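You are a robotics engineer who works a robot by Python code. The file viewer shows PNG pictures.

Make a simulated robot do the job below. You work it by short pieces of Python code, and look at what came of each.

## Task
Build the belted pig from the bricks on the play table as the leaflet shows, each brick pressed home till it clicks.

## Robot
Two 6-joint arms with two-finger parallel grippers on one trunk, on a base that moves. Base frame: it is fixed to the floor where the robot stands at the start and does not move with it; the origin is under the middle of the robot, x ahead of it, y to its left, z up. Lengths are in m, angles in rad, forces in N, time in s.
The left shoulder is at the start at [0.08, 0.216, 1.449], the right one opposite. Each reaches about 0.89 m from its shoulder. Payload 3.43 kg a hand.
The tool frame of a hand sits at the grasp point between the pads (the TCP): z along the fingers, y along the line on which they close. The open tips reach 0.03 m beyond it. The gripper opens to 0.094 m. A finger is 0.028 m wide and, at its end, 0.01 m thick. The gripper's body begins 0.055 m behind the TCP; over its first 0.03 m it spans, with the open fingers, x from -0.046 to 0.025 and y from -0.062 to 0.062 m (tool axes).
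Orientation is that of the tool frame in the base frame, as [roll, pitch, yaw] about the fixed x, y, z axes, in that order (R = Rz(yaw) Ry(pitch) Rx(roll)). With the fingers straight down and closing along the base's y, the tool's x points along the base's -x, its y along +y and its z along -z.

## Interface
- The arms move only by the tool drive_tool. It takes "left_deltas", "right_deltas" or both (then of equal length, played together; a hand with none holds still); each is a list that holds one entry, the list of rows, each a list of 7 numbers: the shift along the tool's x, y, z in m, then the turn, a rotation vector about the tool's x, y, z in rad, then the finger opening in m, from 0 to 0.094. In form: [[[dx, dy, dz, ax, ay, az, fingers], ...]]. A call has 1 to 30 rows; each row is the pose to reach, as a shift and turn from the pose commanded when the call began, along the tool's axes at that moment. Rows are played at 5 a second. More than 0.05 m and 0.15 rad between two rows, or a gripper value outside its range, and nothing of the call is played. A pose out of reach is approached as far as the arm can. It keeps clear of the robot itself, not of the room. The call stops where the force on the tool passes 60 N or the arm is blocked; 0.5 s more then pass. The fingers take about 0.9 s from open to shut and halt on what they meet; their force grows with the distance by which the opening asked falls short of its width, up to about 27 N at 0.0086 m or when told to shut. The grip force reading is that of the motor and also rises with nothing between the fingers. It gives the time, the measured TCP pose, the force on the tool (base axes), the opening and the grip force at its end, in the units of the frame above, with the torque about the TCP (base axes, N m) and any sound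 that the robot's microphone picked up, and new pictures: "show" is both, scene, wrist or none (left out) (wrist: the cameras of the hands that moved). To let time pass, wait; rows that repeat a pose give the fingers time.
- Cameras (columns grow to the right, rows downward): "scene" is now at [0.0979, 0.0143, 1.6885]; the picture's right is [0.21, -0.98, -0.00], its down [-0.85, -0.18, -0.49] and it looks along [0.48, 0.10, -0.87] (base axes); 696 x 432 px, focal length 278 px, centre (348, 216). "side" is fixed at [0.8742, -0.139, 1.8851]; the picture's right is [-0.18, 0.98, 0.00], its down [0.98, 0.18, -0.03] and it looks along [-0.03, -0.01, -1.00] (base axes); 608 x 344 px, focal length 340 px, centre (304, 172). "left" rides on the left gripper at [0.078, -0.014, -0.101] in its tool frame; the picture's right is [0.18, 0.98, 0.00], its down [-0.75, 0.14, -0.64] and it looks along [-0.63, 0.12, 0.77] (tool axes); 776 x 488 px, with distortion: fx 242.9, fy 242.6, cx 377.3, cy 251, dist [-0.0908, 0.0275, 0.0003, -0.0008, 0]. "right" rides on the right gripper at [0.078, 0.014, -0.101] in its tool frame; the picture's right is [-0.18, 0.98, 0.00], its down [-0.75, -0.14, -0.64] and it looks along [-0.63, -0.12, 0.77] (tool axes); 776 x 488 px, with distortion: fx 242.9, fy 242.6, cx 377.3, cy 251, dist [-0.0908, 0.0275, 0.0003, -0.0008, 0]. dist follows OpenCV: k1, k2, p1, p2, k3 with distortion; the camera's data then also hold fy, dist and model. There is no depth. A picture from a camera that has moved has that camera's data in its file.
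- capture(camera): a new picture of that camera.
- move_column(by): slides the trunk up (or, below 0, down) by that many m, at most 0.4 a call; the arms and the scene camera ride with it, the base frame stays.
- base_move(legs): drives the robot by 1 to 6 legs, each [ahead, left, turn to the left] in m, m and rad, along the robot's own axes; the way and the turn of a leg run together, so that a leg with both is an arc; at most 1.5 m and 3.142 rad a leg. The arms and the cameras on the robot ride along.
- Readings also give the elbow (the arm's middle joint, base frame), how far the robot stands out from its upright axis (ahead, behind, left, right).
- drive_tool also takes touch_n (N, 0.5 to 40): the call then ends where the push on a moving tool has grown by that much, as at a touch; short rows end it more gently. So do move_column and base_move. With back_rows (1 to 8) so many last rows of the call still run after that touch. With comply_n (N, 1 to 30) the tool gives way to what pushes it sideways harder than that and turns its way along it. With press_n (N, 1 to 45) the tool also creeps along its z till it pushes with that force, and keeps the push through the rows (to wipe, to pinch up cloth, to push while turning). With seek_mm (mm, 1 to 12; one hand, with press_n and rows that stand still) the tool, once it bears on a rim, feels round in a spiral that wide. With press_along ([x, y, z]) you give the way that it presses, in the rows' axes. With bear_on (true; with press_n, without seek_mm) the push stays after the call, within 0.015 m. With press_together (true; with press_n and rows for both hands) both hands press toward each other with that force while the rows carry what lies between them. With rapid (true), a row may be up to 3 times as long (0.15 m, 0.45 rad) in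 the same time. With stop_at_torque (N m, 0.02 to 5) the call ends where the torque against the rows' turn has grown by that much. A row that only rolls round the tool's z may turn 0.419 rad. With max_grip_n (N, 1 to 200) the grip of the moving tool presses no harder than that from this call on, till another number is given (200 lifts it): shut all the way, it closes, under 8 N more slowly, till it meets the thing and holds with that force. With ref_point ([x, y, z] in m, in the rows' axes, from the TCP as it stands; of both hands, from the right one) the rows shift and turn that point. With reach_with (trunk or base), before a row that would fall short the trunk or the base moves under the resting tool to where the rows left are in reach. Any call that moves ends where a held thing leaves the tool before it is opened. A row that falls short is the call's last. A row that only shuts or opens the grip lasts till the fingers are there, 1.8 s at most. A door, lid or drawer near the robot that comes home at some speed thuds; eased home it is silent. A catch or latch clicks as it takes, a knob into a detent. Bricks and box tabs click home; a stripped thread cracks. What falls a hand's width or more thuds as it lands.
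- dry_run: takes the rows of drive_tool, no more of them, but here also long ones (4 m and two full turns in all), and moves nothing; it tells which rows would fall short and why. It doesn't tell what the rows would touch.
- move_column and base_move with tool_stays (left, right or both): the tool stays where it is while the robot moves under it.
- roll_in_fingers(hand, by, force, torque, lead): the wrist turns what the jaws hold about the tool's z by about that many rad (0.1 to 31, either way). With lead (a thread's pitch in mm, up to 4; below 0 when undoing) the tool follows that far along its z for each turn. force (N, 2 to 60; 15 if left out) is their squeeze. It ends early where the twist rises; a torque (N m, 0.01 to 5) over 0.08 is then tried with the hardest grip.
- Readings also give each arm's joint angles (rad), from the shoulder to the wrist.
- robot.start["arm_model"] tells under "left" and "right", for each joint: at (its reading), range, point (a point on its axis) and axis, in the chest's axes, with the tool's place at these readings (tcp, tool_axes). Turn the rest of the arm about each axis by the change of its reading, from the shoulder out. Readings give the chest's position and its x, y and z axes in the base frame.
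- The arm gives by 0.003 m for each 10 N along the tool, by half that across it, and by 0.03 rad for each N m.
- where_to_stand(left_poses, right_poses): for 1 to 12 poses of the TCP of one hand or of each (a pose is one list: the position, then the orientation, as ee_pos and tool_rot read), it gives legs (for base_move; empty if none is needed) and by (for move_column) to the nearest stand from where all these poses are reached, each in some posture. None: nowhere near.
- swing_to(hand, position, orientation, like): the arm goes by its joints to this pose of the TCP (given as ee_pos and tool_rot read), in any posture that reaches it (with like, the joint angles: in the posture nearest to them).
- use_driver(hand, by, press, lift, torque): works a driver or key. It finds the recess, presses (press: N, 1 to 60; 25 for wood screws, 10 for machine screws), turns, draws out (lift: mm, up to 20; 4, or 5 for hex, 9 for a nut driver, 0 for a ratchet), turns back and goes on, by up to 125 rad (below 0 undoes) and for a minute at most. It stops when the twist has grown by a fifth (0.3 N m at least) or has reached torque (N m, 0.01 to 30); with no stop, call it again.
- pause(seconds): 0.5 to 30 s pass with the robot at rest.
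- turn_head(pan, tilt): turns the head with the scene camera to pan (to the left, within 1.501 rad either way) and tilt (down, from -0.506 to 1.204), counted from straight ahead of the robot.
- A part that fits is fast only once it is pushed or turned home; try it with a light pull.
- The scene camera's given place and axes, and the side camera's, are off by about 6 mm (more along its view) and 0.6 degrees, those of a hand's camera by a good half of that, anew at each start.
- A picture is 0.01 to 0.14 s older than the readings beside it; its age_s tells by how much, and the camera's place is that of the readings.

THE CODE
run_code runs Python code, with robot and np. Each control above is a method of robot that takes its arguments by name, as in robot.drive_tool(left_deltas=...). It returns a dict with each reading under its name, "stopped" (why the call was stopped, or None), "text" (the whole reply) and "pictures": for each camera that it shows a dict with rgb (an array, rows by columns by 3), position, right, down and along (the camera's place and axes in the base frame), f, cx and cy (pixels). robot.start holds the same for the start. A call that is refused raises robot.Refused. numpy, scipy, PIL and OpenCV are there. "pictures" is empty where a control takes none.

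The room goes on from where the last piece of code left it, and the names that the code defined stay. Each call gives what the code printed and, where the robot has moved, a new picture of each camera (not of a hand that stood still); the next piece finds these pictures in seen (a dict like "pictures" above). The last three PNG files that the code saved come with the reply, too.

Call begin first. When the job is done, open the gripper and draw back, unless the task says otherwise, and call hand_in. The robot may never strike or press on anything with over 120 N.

Request:
begin()

```text
The code runs in /workdir/runs/start0.
clock: 0.0
left_ee_pos: [0.4865, 0.0999, 0.956]
left_tool_rot: [3.14, 0.0, -3.141]
left_wrist_force: [-0.1, -1.0, 0.4]
left_moment: [0.01, -0.01, 0.01]
left_finger_gap: 0.0942
left_grasp_force: 0.1
left_joint angles: [-0.278, 0.199, 0.0, 1.676, 0.0, -1.874, 0.278]
left_elbow: [0.1835, 0.1833, 1.1012]
right_ee_pos: [0.4174, -0.1954, 0.9771]
right_tool_rot: [3.141, 0.001, 3.14]
right_wrist_force: [-0.2, 0.6, 0.2]
right_moment: [0.02, 0.03, -0.02]
right_finger_gap: 0.0937
right_grasp_force: 0.1
right_joint angles: [-0.056, -0.012, 0.0, 2.005, 0.0, -1.991, 0.058]
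right_elbow: [0.1101, -0.2143, 1.0845]
trunk travel left (down, up): [-0.78, 0.06]
robot x, y, heading: [0.0029, -0.0013, 0.002]
stands out: [0.533, 0.332, 0.304, 0.305]
chest position: [-0.0001, 0.0001, 1.4484]
chest axes: [[1.0, 0.0, -0.0002], [0.0, 1.0, 0.0], [0.0002, 0.0, 1.0]]
head pan, tilt: [0.208, 1.054]
at 0 s; pictures: scene, right, left, side
```

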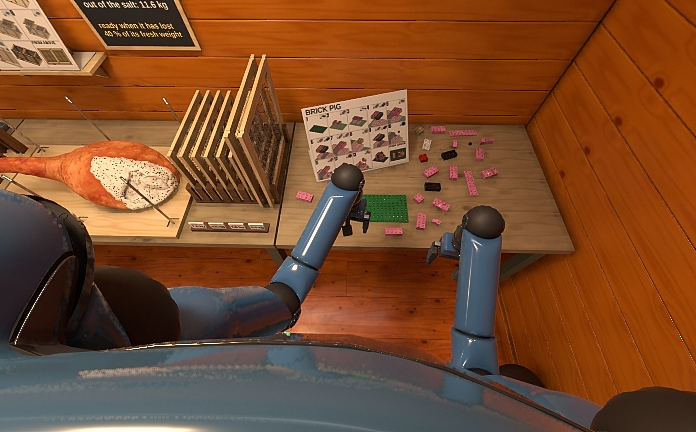

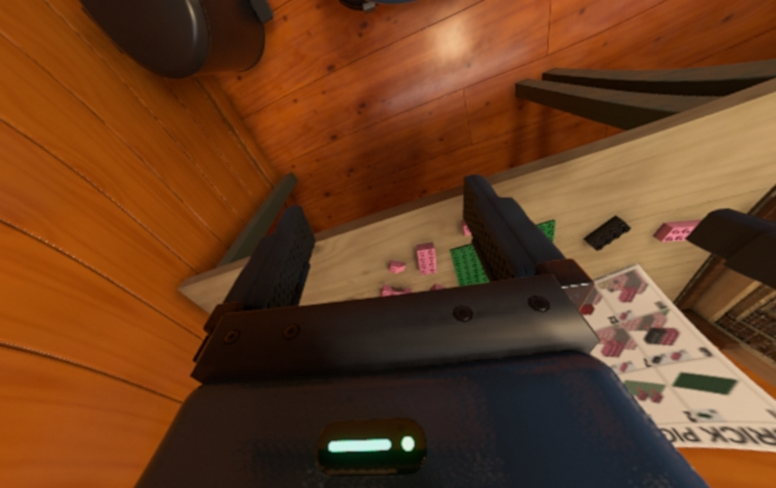

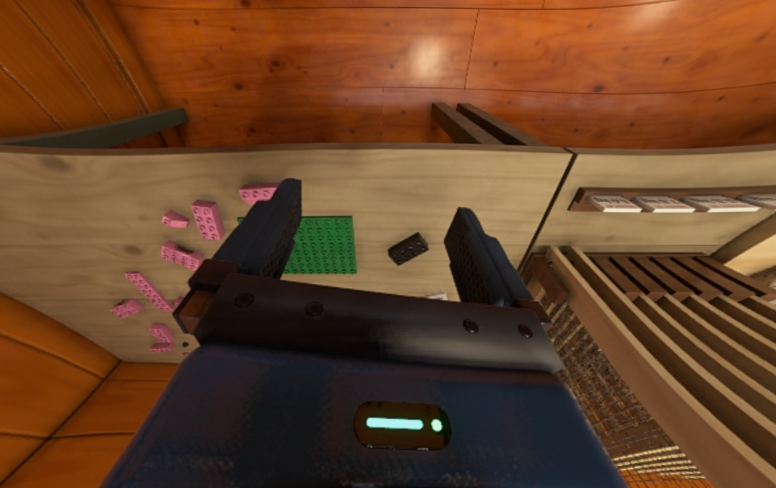

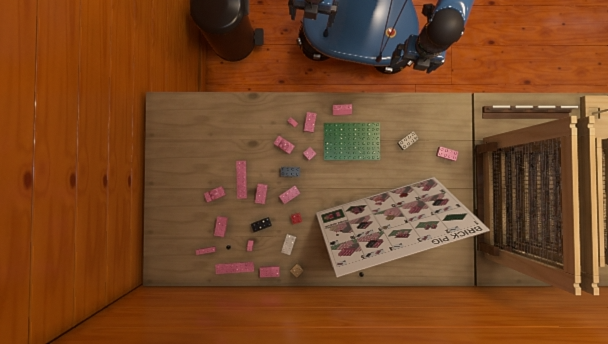

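```python
import cv2, numpy as np, json, os
from PIL import Image
print(robot.start.keys())
for k,v in robot.start['pictures'].items():
    print(k,{a:(b if a!='rgb' else b.shape) for a,b in v.items()})
print(robot.start['arm_model'])
def crop(p,x0,y0,x1,y1,s,name):
    rgb=p['rgb'] if isinstance(p,dict) else p
    im=cv2.resize(np.ascontiguousarray(rgb[y0:y1,x0:x1]),None,fx=s,fy=s,interpolation=cv2.INTER_CUBIC)
    Image.fromarray(im).save(name)
P=robot.start['pictures']
crop(P['scene'],280,80,520,260,5,'a.png')
crop(P['side'],180,85,500,295,4,'b.png')
```

```text
dict_keys(['stopped', 'text', 'clock', 'left_ee_pos', 'left_tool_rot', 'left_wrist_force', 'left_moment', 'left_finger_gap', 'left_grasp_force', 'left_joint angles', 'left_elbow', 'right_ee_pos', 'right_tool_rot', 'right_wrist_force', 'right_moment', 'right_finger_gap', 'right_grasp_force', 'right_joint angles', 'right_elbow', 'trunk travel left (down, up)', 'robot x, y, heading', 'stands out', 'chest position', 'chest axes', 'head pan, tilt', 'pictures', 'arm_model'])
scene {'position': array([0.0979, 0.0143, 1.6885]), 'right': array([ 2.067e-01, -9.784e-01, -1.000e-04]), 'down': array([-0.8508, -0.1797, -0.4938]), 'along': array([ 0.4832,  0.1021, -0.8696]), 'f': 277.8, 'cx': 348.0, 'cy': 216.0, 'age_s': 0.033, 'rgb': (432, 696, 3)}
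right {'position': array([ 0.3412, -0.1821,  1.0776]), 'right': array([ 1.842e-01,  9.829e-01, -9.000e-04]), 'down': array([ 0.7533, -0.1406,  0.6426]), 'along': array([ 0.6314, -0.119 , -0.7662]), 'f': 242.9, 'cx': 377.3, 'cy': 251.0, 'fy': 242.6, 'dist': array([-0.0908,  0.0275,  0.0003, -0.0008,  0.    ]), 'model': 'radial', 'age_s': 0.028, 'rgb': (488, 776, 3)}
left {'position': array([0.4071, 0.0851, 1.0558]), 'right': array([-1.853e-01,  9.827e-01, -5.000e-04]), 'down': array([0.7543, 0.1425, 0.6409]), 'along': array([ 0.6298,  0.1184, -0.7676]), 'f': 242.9, 'cx': 377.3, 'cy': 251.0, 'fy': 242.6, 'dist': array([-0.0908,  0.0275,  0.0003, -0.0008,  0.    ]), 'model': 'radial', 'age_s': 0.013, 'rgb': (488, 776, 3)}
side {'position': array([ 0.8742, -0.139 ,  1.8851]), 'right': array([-0.1824,  0.9832,  0.001 ]), 'down': array([ 0.9827,  0.1823, -0.0337]), 'along': array([-0.0333, -0.0052, -0.9994]), 'f': 339.9, 'cx': 304.0, 'cy': 172.0, 'age_s': 0.025, 'rgb': (344, 608, 3)}
{'left': {'at': [-0.27733, 0.19897, 0.0, 1.67534, 0.0, -1.87431, 0.27733], 'range': [[-1.8675, 1.8675], [-1.15192, 2.16421], [0.0, 0.0], [0.03491, 2.56563], [-2.86234, 2.86234], [-2.00713, 2.00713], [-3.00197, 3.00197]], 'point': [[0.0797, 0.2157, 0.1021], [0.0797, 0.2157, 0.0002], [0.1004, 0.2098, -0.1064], [0.1836, 0.1861, -0.3477], [0.2875, 0.1565, -0.3527], [0.4857, 0.1001, -0.2881], [0.4857, 0.1001, -0.3581]], 'axis': [[-0.0002, 0.0, 1.0], [-0.2738, -0.9618, 0.0], [0.0, 0.0, 0.0], [-0.2738, -0.9618, 0.0], [-0.9177, 0.2613, -0.2991], [-0.2738, -0.9618, -0.0001], [-0.0002, 0.0, 1.0]], 'slides': [False, False, False, False, False, False, False], 'tcp': [0.4857, 0.1001, -0.4931], 'tool_axes': [[-1.0, 0.0, -0.0002], [0.0, 1.0, 0.0], [0.0002, 0.0, -1.0]]}, 'right': {'at': [-0.05672, -0.01292, 0.0,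 2.00538, 0.0, -1.99212, 0.0569], 'range': [[-1.8675, 1.8675], [-1.15192, 2.16421], [0.0, 0.0], [0.03491, 2.56563], [-2.86234, 2.86234], [-2.00713, 2.00713], [-3.00197, 3.00197]], 'point': [[0.0797, -0.2156, 0.1021], [0.0797, -0.2156, 0.0002], [0.0783, -0.2157, -0.1085], [0.1121, -0.2138, -0.3627], [0.2198, -0.2077, -0.3548], [0.4165, -0.1965, -0.2664], [0.4165, -0.1965, -0.3364]], 'axis': [[0.0002, 0.0, -1.0], [0.0566, -0.9984, 0.0], [0.0, 0.0, 0.0], [0.0566, -0.9984, 0.0], [0.9109, 0.0517, 0.4094], [0.0566, -0.9984, 0.0], [0.0004, 0.0, -1.0]], 'slides': [False, False, False, False, False, False, False], 'tcp': [0.4165, -0.1965, -0.4714], 'tool_axes': [[-1.0, 0.0002, -0.0004], [0.0002, 1.0, 0.0], [0.0004, 0.0, -1.0]]}}
at 0 s; pictures: a.png, b.png
```

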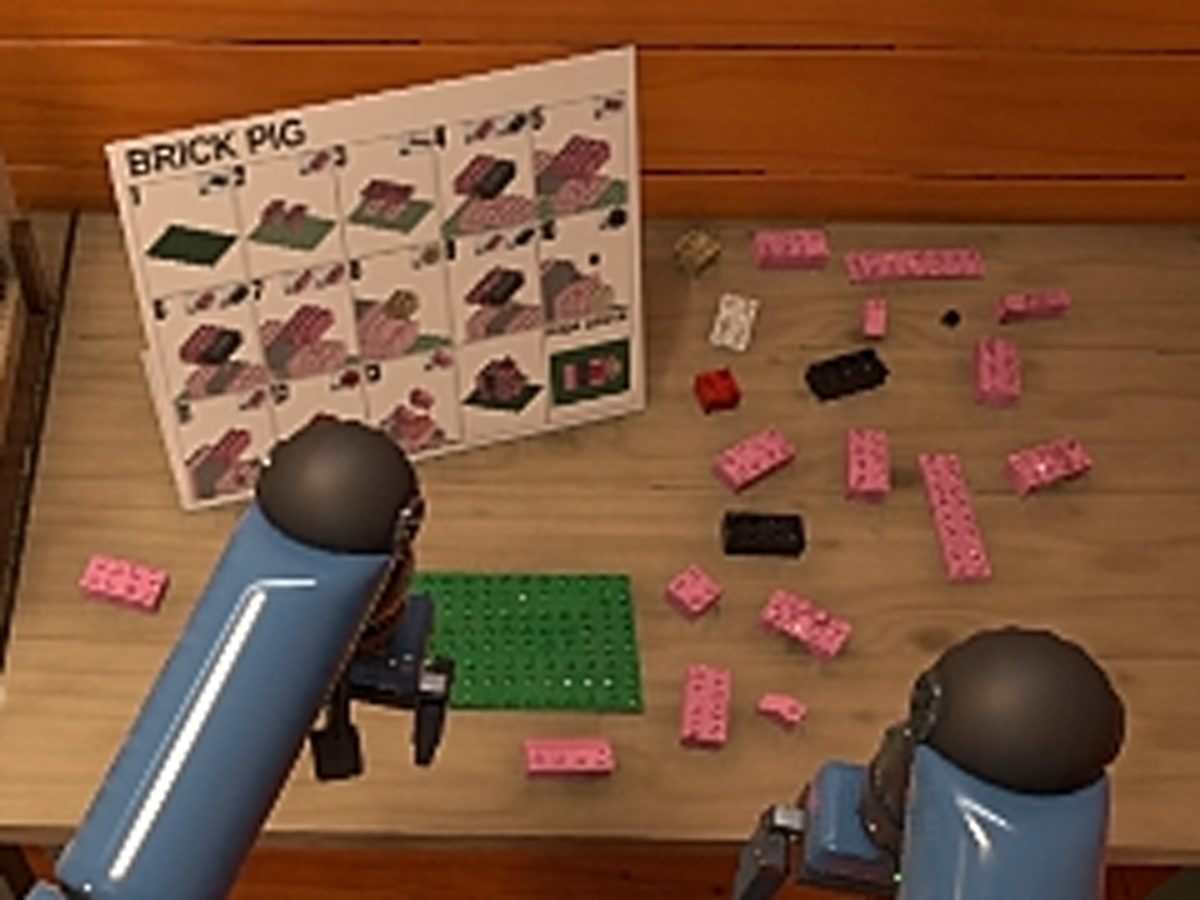

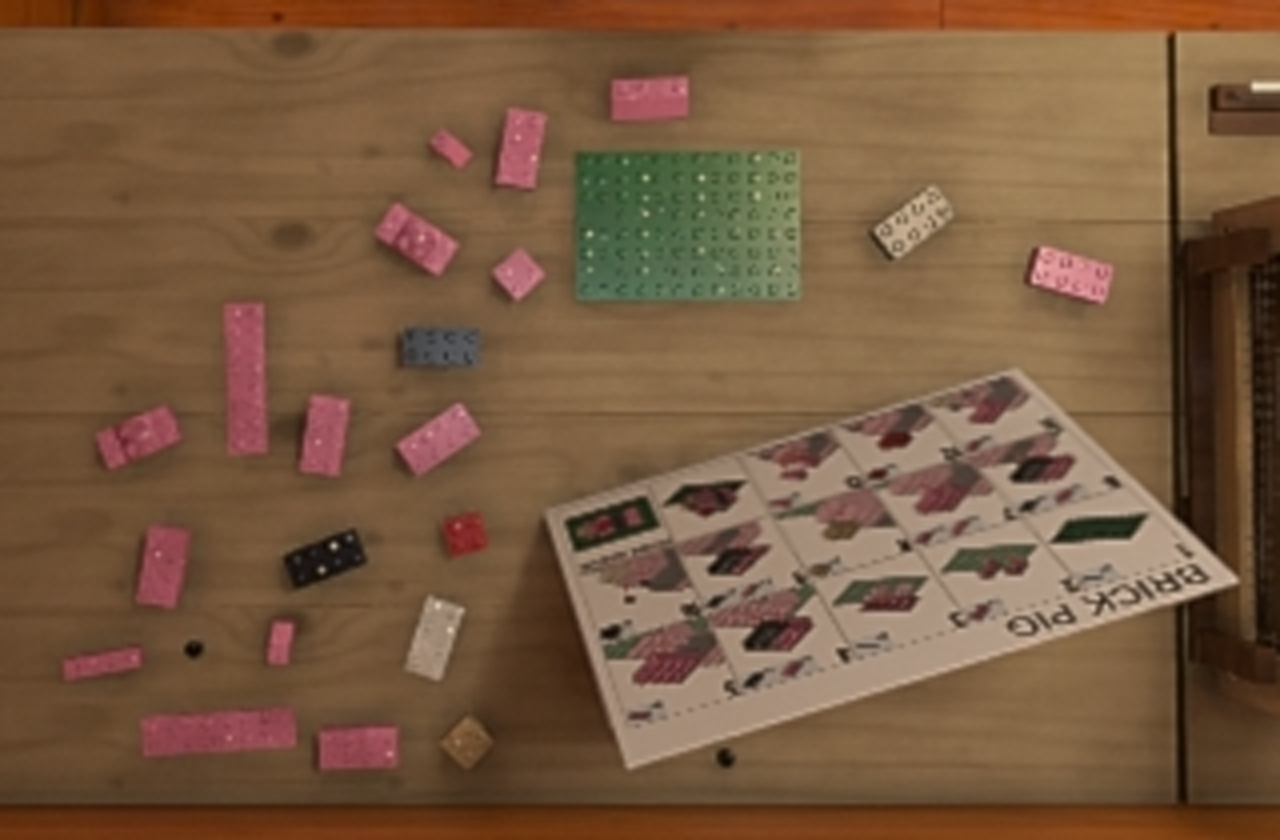

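```python
from scipy.spatial.transform import Rotation as Rot
def Kd(p):
    K=np.array([[p['f'],0,p['cx']],[0,p.get('fy',p['f']),p['cy']],[0,0,1.]])
    d=np.array(p.get('dist',np.zeros(5)),float)
    return K,d
def camR(p):
    R=np.array([p['right'],p['down'],p['along']],float).T
    U,S,Vt=np.linalg.svd(R); return U@Vt
def ray(p,u,v):
    K,d=Kd(p)
    n=cv2.undistortPointsIter(np.array([[[u,v]]],float),K,d,None,None,(3,100,1e-9))[0,0]
    r=camR(p)@np.array([n[0],n[1],1.]); return np.array(p['position'],float),r/np.linalg.norm(r)
def onz(p,u,v,z):
    o,r=ray(p,u,v); return o+r*(z-o[2])/r[2]
def proj(p,X):
    X=np.atleast_2d(np.array(X,float)); K,d=Kd(p)
    Xc=(X-np.array(p['position']))@camR(p)
    uv,_=cv2.projectPoints(Xc,np.zeros(3),np.zeros(3),K,d); return uv[:,0,:]
def tri(obs):
    A=np.zeros((3,3));b=np.zeros(3)
    for p,u,v in obs:
        o,r=ray(p,u,v); M=np.eye(3)-np.outer(r,r); A+=M;b+=M@o
    X=np.linalg.solve(A,b)
    return X,[np.round(proj(p,X)[0]-[u,v],1) for p,u,v in obs]
np.set_printoptions(precision=4,suppress=True,linewidth=160)
sc=lambda x,y:(P['scene'],280+x/5-0.4,80+y/5-0.4)
sd=lambda x,y:(P['side'],180+x/4-0.4,85+y/4-0.4)
for n,a,b in [('plate near right',(643,712),(576,152)),('plate far right',(630,575),(576,299)),('leaf TL',(106,146),(1238,580)),('leaf TR',(633,45),(629,768)),('leaf BR',(645,408),(545,514)),('leaf BL',(185,510),(1018,369)),('eye',(951,317),(194,649)),('red',(717,385),(465,533))]:
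    print(n,tri([sc(*a),sd(*b)]))
print(tri([(P['left'],352,216),sd(800,151)]),tri([(P['left'],357,273),sd(800,299)]))
```

```text
plate near right (array([ 0.6562, -0.1101,  0.7241]), [array([-0.1, -0. ]), array([-0.1, -0. ])])
plate far right (array([ 0.7811, -0.0866,  0.728 ]), [array([0.1, 0. ]), array([0.1, 0.1])])
leaf TL (array([0.9046, 0.3651, 0.9828]), [array([0., 0.]), array([0.1, 0. ])])
leaf TR (array([ 1.0981, -0.0086,  0.9866]), [array([0.1, 0.1]), array([0.2, 0.1])])
leaf BR (array([ 0.9656, -0.0801,  0.726 ]), [array([-0., -0.]), array([-0., -0.])])
leaf BL (array([0.7709, 0.2943, 0.7259]), [array([-0., -0.]), array([-0.1, -0. ])])
eye (array([ 1.1313, -0.3495,  0.7296]), [array([0.3, 0.1]), array([0.4, 0.1])])
red (array([ 0.9929, -0.1415,  0.7395]), [array([0.5, 0.2]), array([0.6, 0.2])])
(array([0.6191, 0.0819, 0.7174]), [array([-0.8, -0.3]), array([0.4, 0.1])]) (array([0.7454, 0.1056, 0.7187]), [array([-1.4, -0.5]), array([0.8, 0.2])])
at 0 s; pictures: none, as the robot has not moved
```

```python
import time
S={'r':robot.start}
def upd(r):
    S['r']={**S['r'],**{k:v for k,v in r.items()}}
    return r
def pose(h):
    r=S['r']; return np.array(r[h+'_ee_pos'],float),Rot.from_euler('xyz',r[h+'_tool_rot']).as_matrix()
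def eul(R): return Rot.from_matrix(R).as_euler('xyz').tolist()
def Rdown(yaw):
    # fingers down; yaw=0: tool x along -base x, tool y along +y
    return Rot.from_euler('z',yaw).as_matrix()@np.diag([-1.,1,-1])
def save(p,name): Image.fromarray(p['rgb'] if isinstance(p,dict) else p).save(name)
r=upd(robot.turn_head(pan=-0.3,tilt=1.2)); print(r['text'])
r2=robot.capture(camera='left'); print(r2.keys(), r2['text'])
```

```text
clock: 1.3
left_ee_pos: [0.4865, 0.1, 0.956]
left_tool_rot: [3.14, 0.0, -3.141]
left_wrist_force: [0.1, -0.2, -0.5]
left_moment: [-0.03, 0.0, -0.02]
left_finger_gap: 0.0942
left_grasp_force: 0.1
left_joint angles: [-0.278, 0.199, 0.0, 1.676, 0.0, -1.874, 0.278]
left_elbow: [0.1835, 0.1833, 1.1012]
right_ee_pos: [0.4174, -0.1954, 0.9771]
right_tool_rot: [3.141, 0.001, 3.14]
right_wrist_force: [0.5, 0.9, 0.4]
right_moment: [0.01, -0.02, 0.01]
right_finger_gap: 0.0937
right_grasp_force: 0.1
right_joint angles: [-0.056, -0.012, 0.0, 2.005, 0.0, -1.991, 0.058]
right_elbow: [0.1101, -0.2143, 1.0845]
trunk travel left (down, up): [-0.78, 0.06]
robot x, y, heading: [0.0029, -0.0013, 0.002]
stands out: [0.533, 0.332, 0.304, 0.305]
chest position: [-0.0002, 0.0001, 1.4484]
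chest axes: [[1.0, 0.0, -0.0002], [0.0, 1.0, 0.0], [0.0002, 0.0, 1.0]]
head pan, tilt: [-0.3, 1.201]
dict_keys(['stopped', 'text', 'taken', 'pictures']) taken
at 1 s; pictures: scene, side
```

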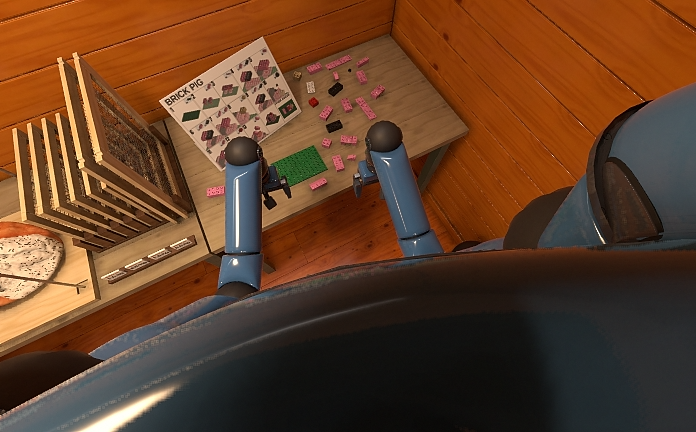

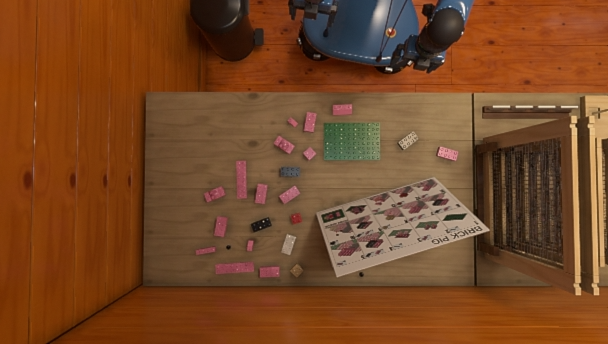

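```python
ps=P['side']
for n,(u,v) in dict(FR=(146,93),BR=(143,286),FL=(472,93),BL=(476,286)).items(): print(n,onz(ps,u,v,0.72))
print('bin',onz(ps,232,35,0.0),onz(ps,262,37,0.02),'base front',onz(ps,350,66,0.25), onz(ps,350,66,0.1))
th=0.185
U=np.array([np.cos(th),np.sin(th),0]);V=np.array([-np.sin(th),np.cos(th),0])
items={'p1x4 near':(650,98),'2x4 a':(521,148),'1x2 a':(451,148),'stack a':(418,240),'2x2':(518,274),'blk a':(441,347),'long a':(246,378),'2x4 b':(325,435),'2x4 c':(439,439),'stack b':(138,437),'2x4 d':(163,566),'blk b':(326,558),'red':(465,533),'white':(435,638),'1x2 b':(280,642),'eye a':(194,649),'1x4 b':(102,663),'long b':(219,731),'2x4 e':(358,748),'tan':(467,742),'eye b':(726,758),'blk c':(911,222),'2x4 f':(1070,275),'plate':(688,225)}
for k,(x,y) in items.items():
    X=onz(*sd(x,y),0.735); print(k,X,'uv',round(X@U,3),round(X@V,3))
for X in ([1.16,-0.3,0.745],[1.17,-0.42,0.745],[0.7,0,0.745]):
    print(robot.where_to_stand(right_poses=[X+eul(Rdown(th))])['text'])
print(robot.where_to_stand(right_poses=[X+eul(Rdown(th)) for X in ([1.16,-0.3,0.745],[1.17,-0.42,0.745],[0.7,0,0.745],[0.7,0,0.9])])['text'])
```

```text
FR [ 0.6664 -0.7316  0.72  ]
BR [ 1.3151 -0.6111  0.72  ]
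FL [0.4606 0.3764 0.72  ]
BL [1.1094 0.4994 0.72  ]
bin [ 0.1272 -0.6876  0.    ] [ 0.1157 -0.5155  0.02  ] base front [ 0.2715 -0.0215  0.25  ] [ 0.2163 -0.0108  0.1   ]
p1x4 near [ 0.6014 -0.0564  0.735 ] uv 0.581 -0.166
2x4 a [ 0.6635 -0.1567  0.735 ] uv 0.623 -0.276
1x2 a [ 0.6744 -0.2152  0.735 ] uv 0.623 -0.336
stack a [ 0.7567 -0.2284  0.735 ] uv 0.702 -0.364
2x2 [ 0.7696 -0.1397  0.735 ] uv 0.731 -0.279
blk a [ 0.8424 -0.1925  0.735 ] uv 0.793 -0.344
long a [ 0.8983 -0.3498  0.735 ] uv 0.819 -0.509
2x4 b [ 0.9334 -0.2751  0.735 ] uv 0.867 -0.442
2x4 c [ 0.9192 -0.1798  0.735 ] uv 0.87 -0.346
stack b [ 0.9639 -0.43    0.735 ] uv 0.868 -0.6
2x4 d [ 1.0664 -0.3886  0.735 ] uv 0.977 -0.578
blk b [ 1.0348 -0.255   0.735 ] uv 0.97 -0.441
red [ 0.9929 -0.1438  0.735 ] uv 0.95 -0.324
white [ 1.0839 -0.1525  0.735 ] uv 1.037 -0.349
1x2 b [ 1.1109 -0.2799  0.735 ] uv 1.04 -0.479
eye a [ 1.1298 -0.3498  0.735 ] uv 1.046 -0.552
1x4 b [ 1.1553 -0.4235  0.735 ] uv 1.058 -0.629
long b [ 1.193  -0.3162  0.735 ] uv 1.114 -0.53
2x4 e [ 1.1857 -0.1991  0.735 ] uv 1.129 -0.414
tan [ 1.1641 -0.1102  0.735 ] uv 1.124 -0.322
eye b [1.1377 0.1057 0.735 ] uv 1.138 -0.105
blk c [0.6652 0.1805 0.735 ] uv 0.687 0.055
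2x4 f [0.685  0.3209 0.735 ] uv 0.732 0.189
plate [ 0.7023 -0.0053  0.735 ] uv 0.689 -0.134
legs: [[0.45, -0.225, 0.0], [0.0, 0.0, 0.262]]
by: -0.3
legs: [[0.45, -0.225, 0.0], [0.0, 0.0, 0.262]]
by: -0.3
legs: [[0.225, 0.0, 0.0]]
by: -0.2
legs: None
by: None
at 1 s; pictures: scene, side
```

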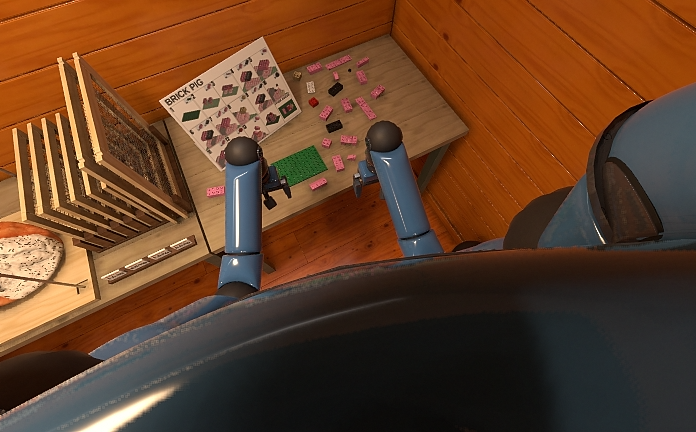

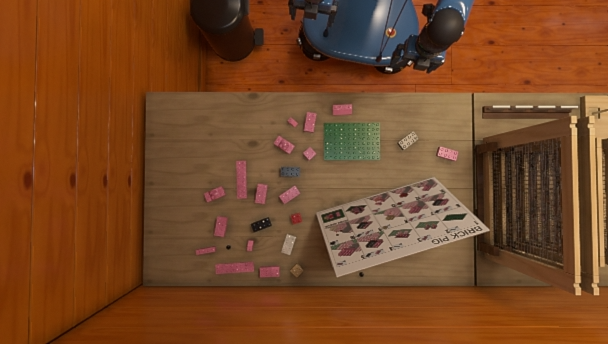

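```python
def brief(r):
    o=[f"t={r.get('clock')} stopped={r.get('stopped')}"]
    for h in ('left','right'):
        o.append(f" {h}: pos={r[h+'_ee_pos']} rot={r[h+'_tool_rot']} F={r[h+'_wrist_force']} M={r[h+'_moment']} gap={r[h+'_finger_gap']} grip={r[h+'_grasp_force']}")
    print('\n'.join(o))
r=upd(robot.base_move(legs=[[0.235,-0.058,0.0],[0,0,0.183]])); print(r['text'])
r=upd(robot.turn_head(pan=0.0,tilt=1.0))
```

```text
clock: 5.2
left_ee_pos: [0.6967, 0.1297, 0.9552]
left_tool_rot: [3.141, 0.0, -2.958]
left_wrist_force: [-0.3, -0.5, -1.2]
left_moment: [0.0, -0.02, -0.01]
left_finger_gap: 0.0942
left_grasp_force: 0.1
left_joint angles: [-0.278, 0.199, 0.0, 1.676, 0.0, -1.874, 0.278]
left_elbow: [0.3855, 0.1563, 1.0998]
right_ee_pos: [0.6834, -0.1752, 0.9765]
right_tool_rot: [-3.142, 0.0, -2.958]
right_wrist_force: [0.5, 0.4, -0.6]
right_moment: [0.0, 0.04, 0.02]
right_finger_gap: 0.0937
right_grasp_force: 0.0
right_joint angles: [-0.056, -0.012, 0.0, 2.005, 0.0, -1.991, 0.058]
right_elbow: [0.3878, -0.2491, 1.0853]
trunk travel left (down, up): [-0.78, 0.06]
robot x, y, heading: [0.2407, -0.057, 0.185]
stands out: [0.533, 0.407, 0.364, 0.37]
chest position: [0.239, -0.0572, 1.4477]
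chest axes: [[0.9834, 0.1817, -0.0004], [-0.1817, 0.9834, -0.0007], [0.0002, 0.0008, 1.0]]
head pan, tilt: [-0.3, 1.201]
at 6 s; pictures: scene, right, left, side
```

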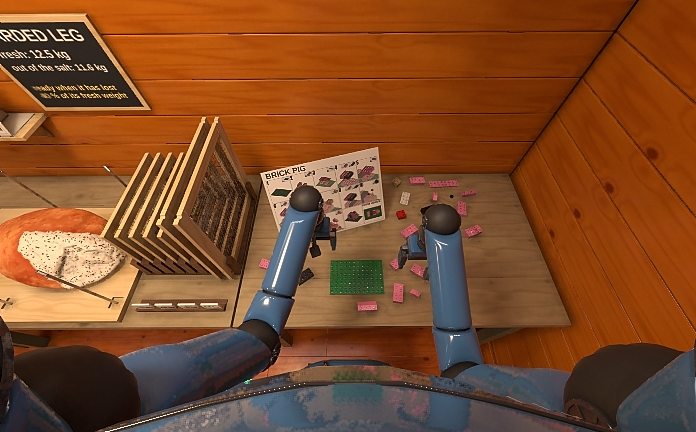

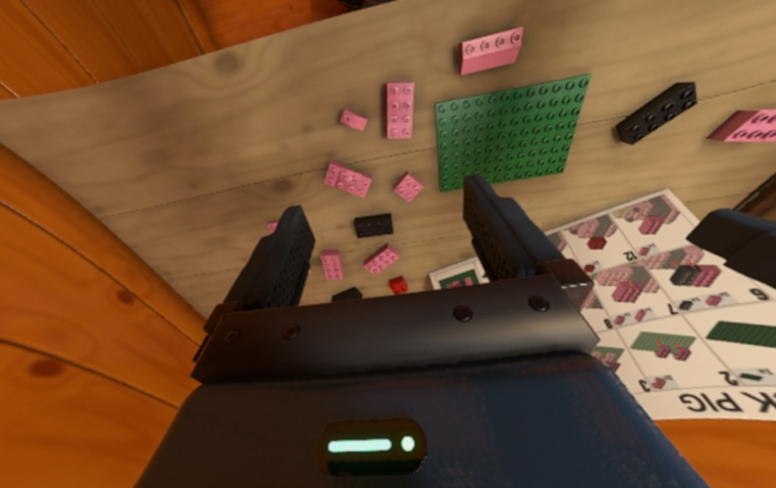

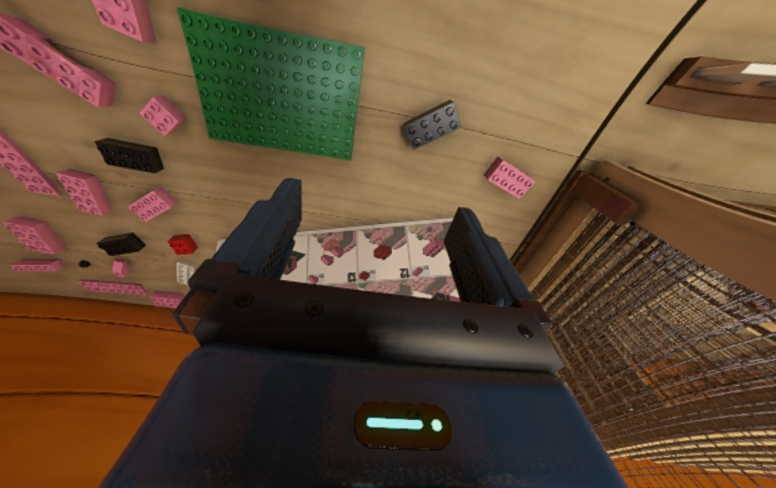

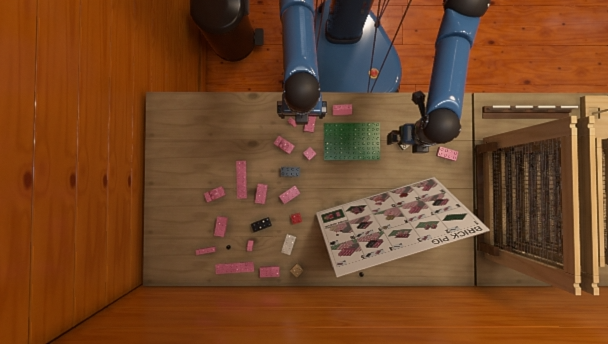

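```python
from scipy.optimize import least_squares
AM=robot.start['arm_model']
def fk_chest(h,q,allp=False):
    m=AM[h]; R=np.eye(3); t=np.zeros(3); pts=[]
    for i in range(7):
        a=np.array(m['axis'][i]); p=np.array(m['point'][i])
        pts.append(R@p+t)
        if np.linalg.norm(a)<.5: continue
        Ri=Rot.from_rotvec(a/np.linalg.norm(a)*(q[i]-m['at'][i])).as_matrix()
        t=R@(p-Ri@p)+t; R=R@Ri
    out=(R@np.array(m['tcp'])+t, R@np.array(m['tool_axes']).T)
    return out+(pts,) if allp else out
def chest():
    r=S['r']; return np.array(r['chest position']),np.array(r['chest axes']).T
def fk(h,q,ch=None):
    c,Rc=ch or chest(); p,R=fk_chest(h,q); return c+Rc@p,Rc@R
def ik(h,p,R,q0=None,ch=None):
    q0=np.array(S['r'][h+'_joint angles'] if q0 is None else q0,float); idx=[0,1,3,4,5,6]
    rg=np.array(AM[h]['range'])[idx]
    def f(x):
        q=np.zeros(7);q[idx]=x; pp,RR=fk(h,q,ch)
        return np.r_[pp-p,0.2*Rot.from_matrix(RR@R.T).as_rotvec()]
    s=least_squares(f,np.clip(q0[idx],rg[:,0]+1e-4,rg[:,1]-1e-4),bounds=(rg[:,0],rg[:,1]))
    q=np.zeros(7);q[idx]=s.x; return q,np.linalg.norm(s.fun)
for h in('left','right'): print(fk(h,S['r'][h+'_joint angles'])[0],pose(h)[0])
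G={'left':0.094,'right':0.094}
def rows_to(h,p,R,g=None,step=0.03,astep=0.1,n=None,start=None):
    p0,R0=start or pose(h); g=G[h] if g is None else g
    d=R0.T@(np.array(p)-p0); w=Rot.from_matrix(R0.T@R).as_rotvec()
    n=n or max(1,int(np.ceil(max(np.linalg.norm(d)/step,np.linalg.norm(w)/astep))))
    return [list(map(float,np.r_[d*(i+1)/n,w*(i+1)/n,g])) for i in range(n)]
def drive(h,rows,**kw):
    kw.setdefault('show','none')
    r=robot.drive_tool(**{h+'_deltas':[rows]},**kw); G[h]=rows[-1][6]; return upd(r)
def goto(h,p,R=None,g=None,step=0.03,astep=0.1,**kw):
    R=pose(h)[1] if R is None else R
    while True:
        rows=rows_to(h,p,R,g,step,astep)
        r=drive(h,rows[:30],**kw)
        if len(rows)<=30 or r['stopped']: break
    pp,RR=pose(h); e=np.linalg.norm(pp-p); ea=np.linalg.norm(Rot.from_matrix(RR@R.T).as_rotvec())
    if r['stopped'] or e>0.003 or ea>0.02: print('goto',h,'stopped',r['stopped'],'err',pp-p,round(ea,3))
    return r
def dry(h,p,R):
    return robot.dry_run(**{h+'_deltas':[rows_to(h,p,R,step=0.045,astep=0.14)]})['text']
def cap(c): return robot.capture(camera=c)['pictures'][c]
LBL=np.array([0.7709,0.2943,0.7259]);LBR=np.array([0.9656,-0.0801,0.726]);LTL=np.array([0.9046,0.3651,0.9828]);LTR=np.array([1.0981,-0.0086,0.9866])
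Lx=(LBR-LBL+LTR-LTL);Lx/=np.linalg.norm(Lx);Ly=(LTL-LBL+LTR-LBR);Ly-=Lx*(Ly@Lx);Ly/=np.linalg.norm(Ly);Ln=np.cross(Lx,Ly)
print(Lx,Ly,Ln,np.linalg.norm(LBR-LBL),np.linalg.norm(LTL-LBL))
CAM={'left':np.array([0.078,-0.014,-0.101]),'right':np.array([0.078,0.014,-0.101])}
def leafpose(h,a,b,d,tilt=0.0):
    # camera d off the leaflet over the point (a,b); tool z into the leaflet, tool x down it
    R=np.array([-Ly,np.cross(-Ln,-Ly),-Ln]).T@Rot.from_euler('y',tilt).as_matrix()
    c=LBL+a*Lx+b*Ly+d*Ln
    return c-R@CAM[h],R
for h in('left','right'):
  for a in (0.05,0.21,0.37):
    for b in (0.0,0.2):
        p,R=leafpose(h,a,b,0.18); print(h,a,b,p,ik(h,p,R))
```

```text
[0.6972 0.1285 0.9552] [0.6983 0.128  0.9551]
[ 0.6835 -0.1755  0.9769] [ 0.6835 -0.1767  0.9769]
[ 0.4606 -0.8876  0.0046] [0.4453 0.2356 0.8638] [-0.7678 -0.3958  0.5038] 0.42199936018908846 0.2981374515219448
left 0.05 0.0 [0.7616 0.2495 0.8332] (array([-0.1839,  0.0223,  0.    ,  1.1752, -1.126 , -0.4553,  1.3432]), np.float64(4.347672508381735e-10))
left 0.05 0.2 [0.8506 0.2966 1.006 ] (array([-0.071 ,  0.1746,  0.    ,  1.5482, -0.4609, -0.7647,  0.5393]), np.float64(7.946119410365699e-14))
left 0.21 0.0 [0.8353 0.1074 0.834 ] (array([-0.5239,  0.3718,  0.    ,  0.6908, -1.3334, -0.7053,  1.7612]), np.float64(2.350947527487151e-13))
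left 0.21 0.2 [0.9243 0.1546 1.0067] (array([-0.3748,  0.4158,  0.    ,  1.2031, -0.785 , -0.8592,  0.9619]), np.float64(2.986613258511112e-09))
left 0.37 0.0 [ 0.9089 -0.0346  0.8347] (array([-0.681 ,  0.7219,  0.    ,  0.218 , -1.3651, -0.6638,  1.9458]), np.float64(0.056736779341989056))
left 0.37 0.2 [0.998  0.0125 1.0075] (array([-0.5729,  0.9628,  0.    ,  0.2181, -1.1957, -0.7496,  1.6083]), np.float64(0.012094672522630476))
right 0.05 0.0 [0.7745 0.2246 0.8334] (array([-0.7975,  0.6519,  0.    ,  0.218 , -1.7956, -0.4162,  2.0877]), np.float64(0.014027531209399665))
right 0.05 0.2 [0.8635 0.2717 1.0061] (array([-0.7216,  0.6865,  0.    ,  0.7411, -0.7482, -0.5551,  0.8885]), np.float64(3.6446780963843457e-09))
right 0.21 0.0 [0.8482 0.0826 0.8341] (array([-0.4707,  0.3563,  0.    ,  0.7168, -1.3346, -0.1572,  1.4164]), np.float64(1.0346840517750601e-09))
right 0.21 0.2 [0.9372 0.1297 1.0069] (array([-0.4386,  0.4942,  0.    ,  1.0779, -0.2425, -0.5467,  0.2765]), np.float64(5.994383832720703e-13))
right 0.37 0.0 [ 0.9218 -0.0594  0.8349] (array([-0.0908,  0.3659,  0.    ,  0.7038,  1.3715, -0.1783, -1.4768]), np.float64(2.572678535253206e-11))
right 0.37 0.2 [ 1.0109 -0.0123  1.0076] (array([-0.1315,  0.5004,  0.    ,  1.0699,  0.2702, -0.5493, -0.3194]), np.float64(5.944219352915319e-14))
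at 6 s; pictures: none, as the robot has not moved
```

```python
p,R=leafpose('left',0.19,0.08,0.28); print(p,ik('left',p,R)); print(dry('left',p,R))
r=goto('left',p,R); brief(r)
def rect(p,O,ex,ey,a0,a1,b0,b1,s,interp=cv2.INTER_CUBIC):
    # s px per m; picture x along ex, picture up along ey
    a=np.arange(a0,a1,1/s);b=np.arange(b1,b0,-1/s)
    A,B=np.meshgrid(a,b); X=O+A[...,None]*ex+B[...,None]*ey
    K,d=Kd(p); Xc=(X-np.array(p['position']))@camR(p)
    z=np.maximum(Xc[...,2],1e-4); x=Xc[...,0]/z;y=Xc[...,1]/z; r2=x*x+y*y
    f=1+d[0]*r2+d[1]*r2*r2
    xd=x*f+2*d[2]*x*y+d[3]*(r2+2*x*x); yd=y*f+d[2]*(r2+2*y*y)+2*d[3]*x*y
    return cv2.remap(p['rgb'],(K[0,0]*xd+K[0,2]).astype('f4'),(K[1,1]*yd+K[1,2]).astype('f4'),interp)
pl=cap('left'); save(rect(pl,LBL,Lx,Ly,-0.01,0.43,-0.01,0.31,3000),'a.png')
```

```text
[0.7849 0.1045 0.9534] (array([-0.5758,  0.068 ,  0.    ,  1.5167, -0.9115, -0.9879,  1.1605]), np.float64(9.094586140870607e-11))
every row is in reach
t=9.2 stopped=None
 left: pos=[0.7845, 0.1053, 0.9536] rot=[-3.135, 1.047, -2.661] F=[-0.1, 0.2, -0.2] M=[0.0, -0.02, 0.01] gap=0.0942 grip=0.1
 right: pos=[0.6835, -0.1767, 0.9767] rot=[-3.142, 0.0, -2.96] F=[-0.1, -0.6, -0.6] M=[-0.01, 0.01, -0.01] gap=0.0937 grip=0.1
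at 9 s; pictures: scene, left, side, a.png
```

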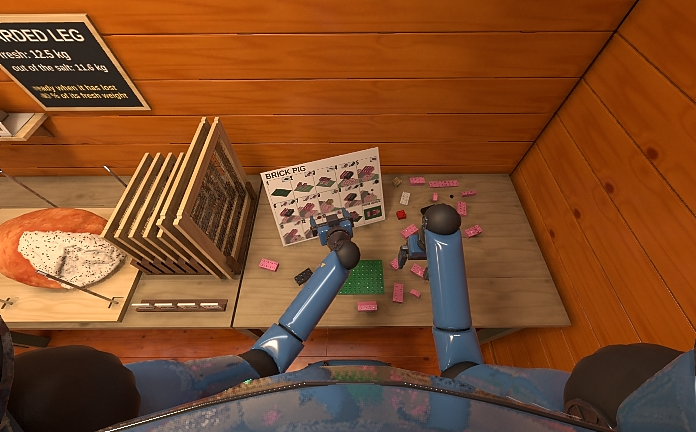

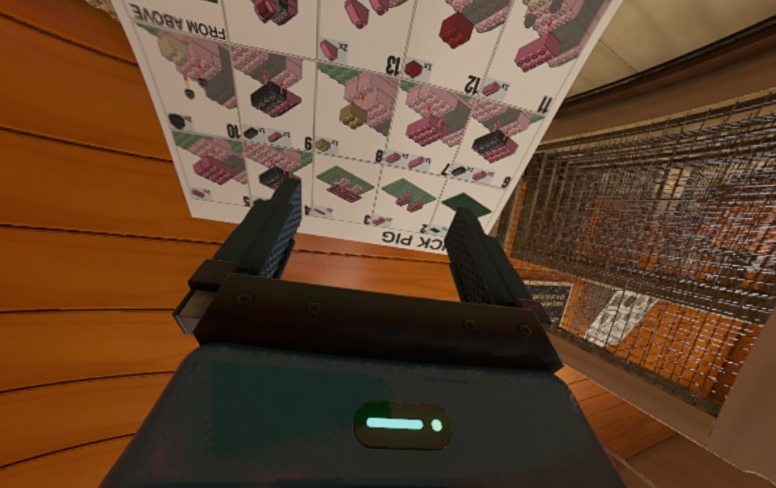

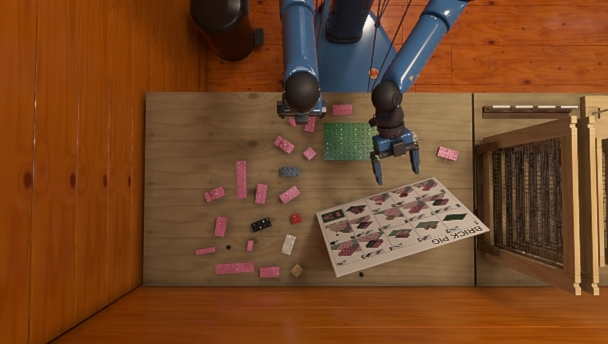

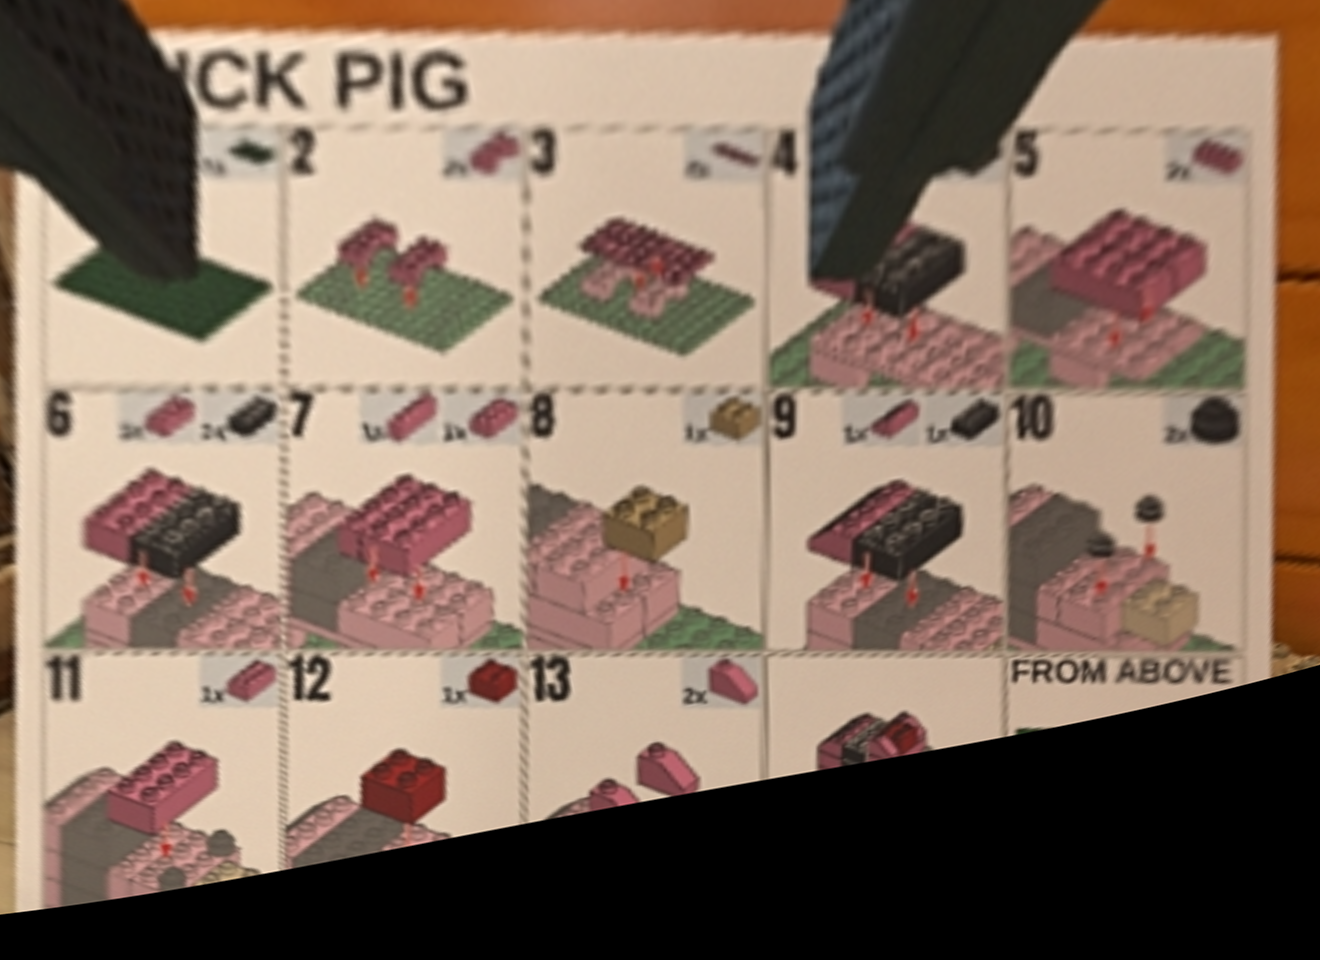

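```python
LP={}
def panel(p,i,j,s=7000,m=0.006):
    a0=0.004+0.0803*i; b1=0.267-0.0873*j
    return rect(p,LBL,Lx,Ly,a0-m,a0+0.0803+m,b1-0.0873-m,b1+m,s)
def shoot(h,i,j,d=0.162):
    p,R=leafpose(h,0.044+0.0803*i,0.267-0.0873*(j+1)+0.0,d)
    q,e=ik(h,p,R)
    if e>1e-3: print('unreach',i,j,e); return
    r=goto(h,p,R,step=0.02); LP[(i,j)]=cap(h); print(i,j,r[h+'_wrist_force'])
for i in (2,1,0): shoot('left',i,0)
shoot('left',0,1);shoot('left',1,1);shoot('left',2,1)
save(np.hstack([panel(LP[(i,0)],i,0) for i in (1,2)]),'a.png')
save(np.hstack([panel(LP[k],*k) for k in ((0,0),(0,1))]),'b.png')
save(np.hstack([panel(LP[(i,1)],i,1) for i in (1,2)]),'c.png')
```

```text
2 0 [-0.3, 0.2, 0.7]
1 0 [-0.3, -0.3, 0.0]
0 0 [-0.5, 0.2, 0.3]
0 1 [0.0, -0.3, 0.3]
1 1 [0.3, 0.6, -1.5]
2 1 [0.3, 0.2, -0.7]
at 18 s; pictures: scene, left, side, a.png, b.png, c.png
```

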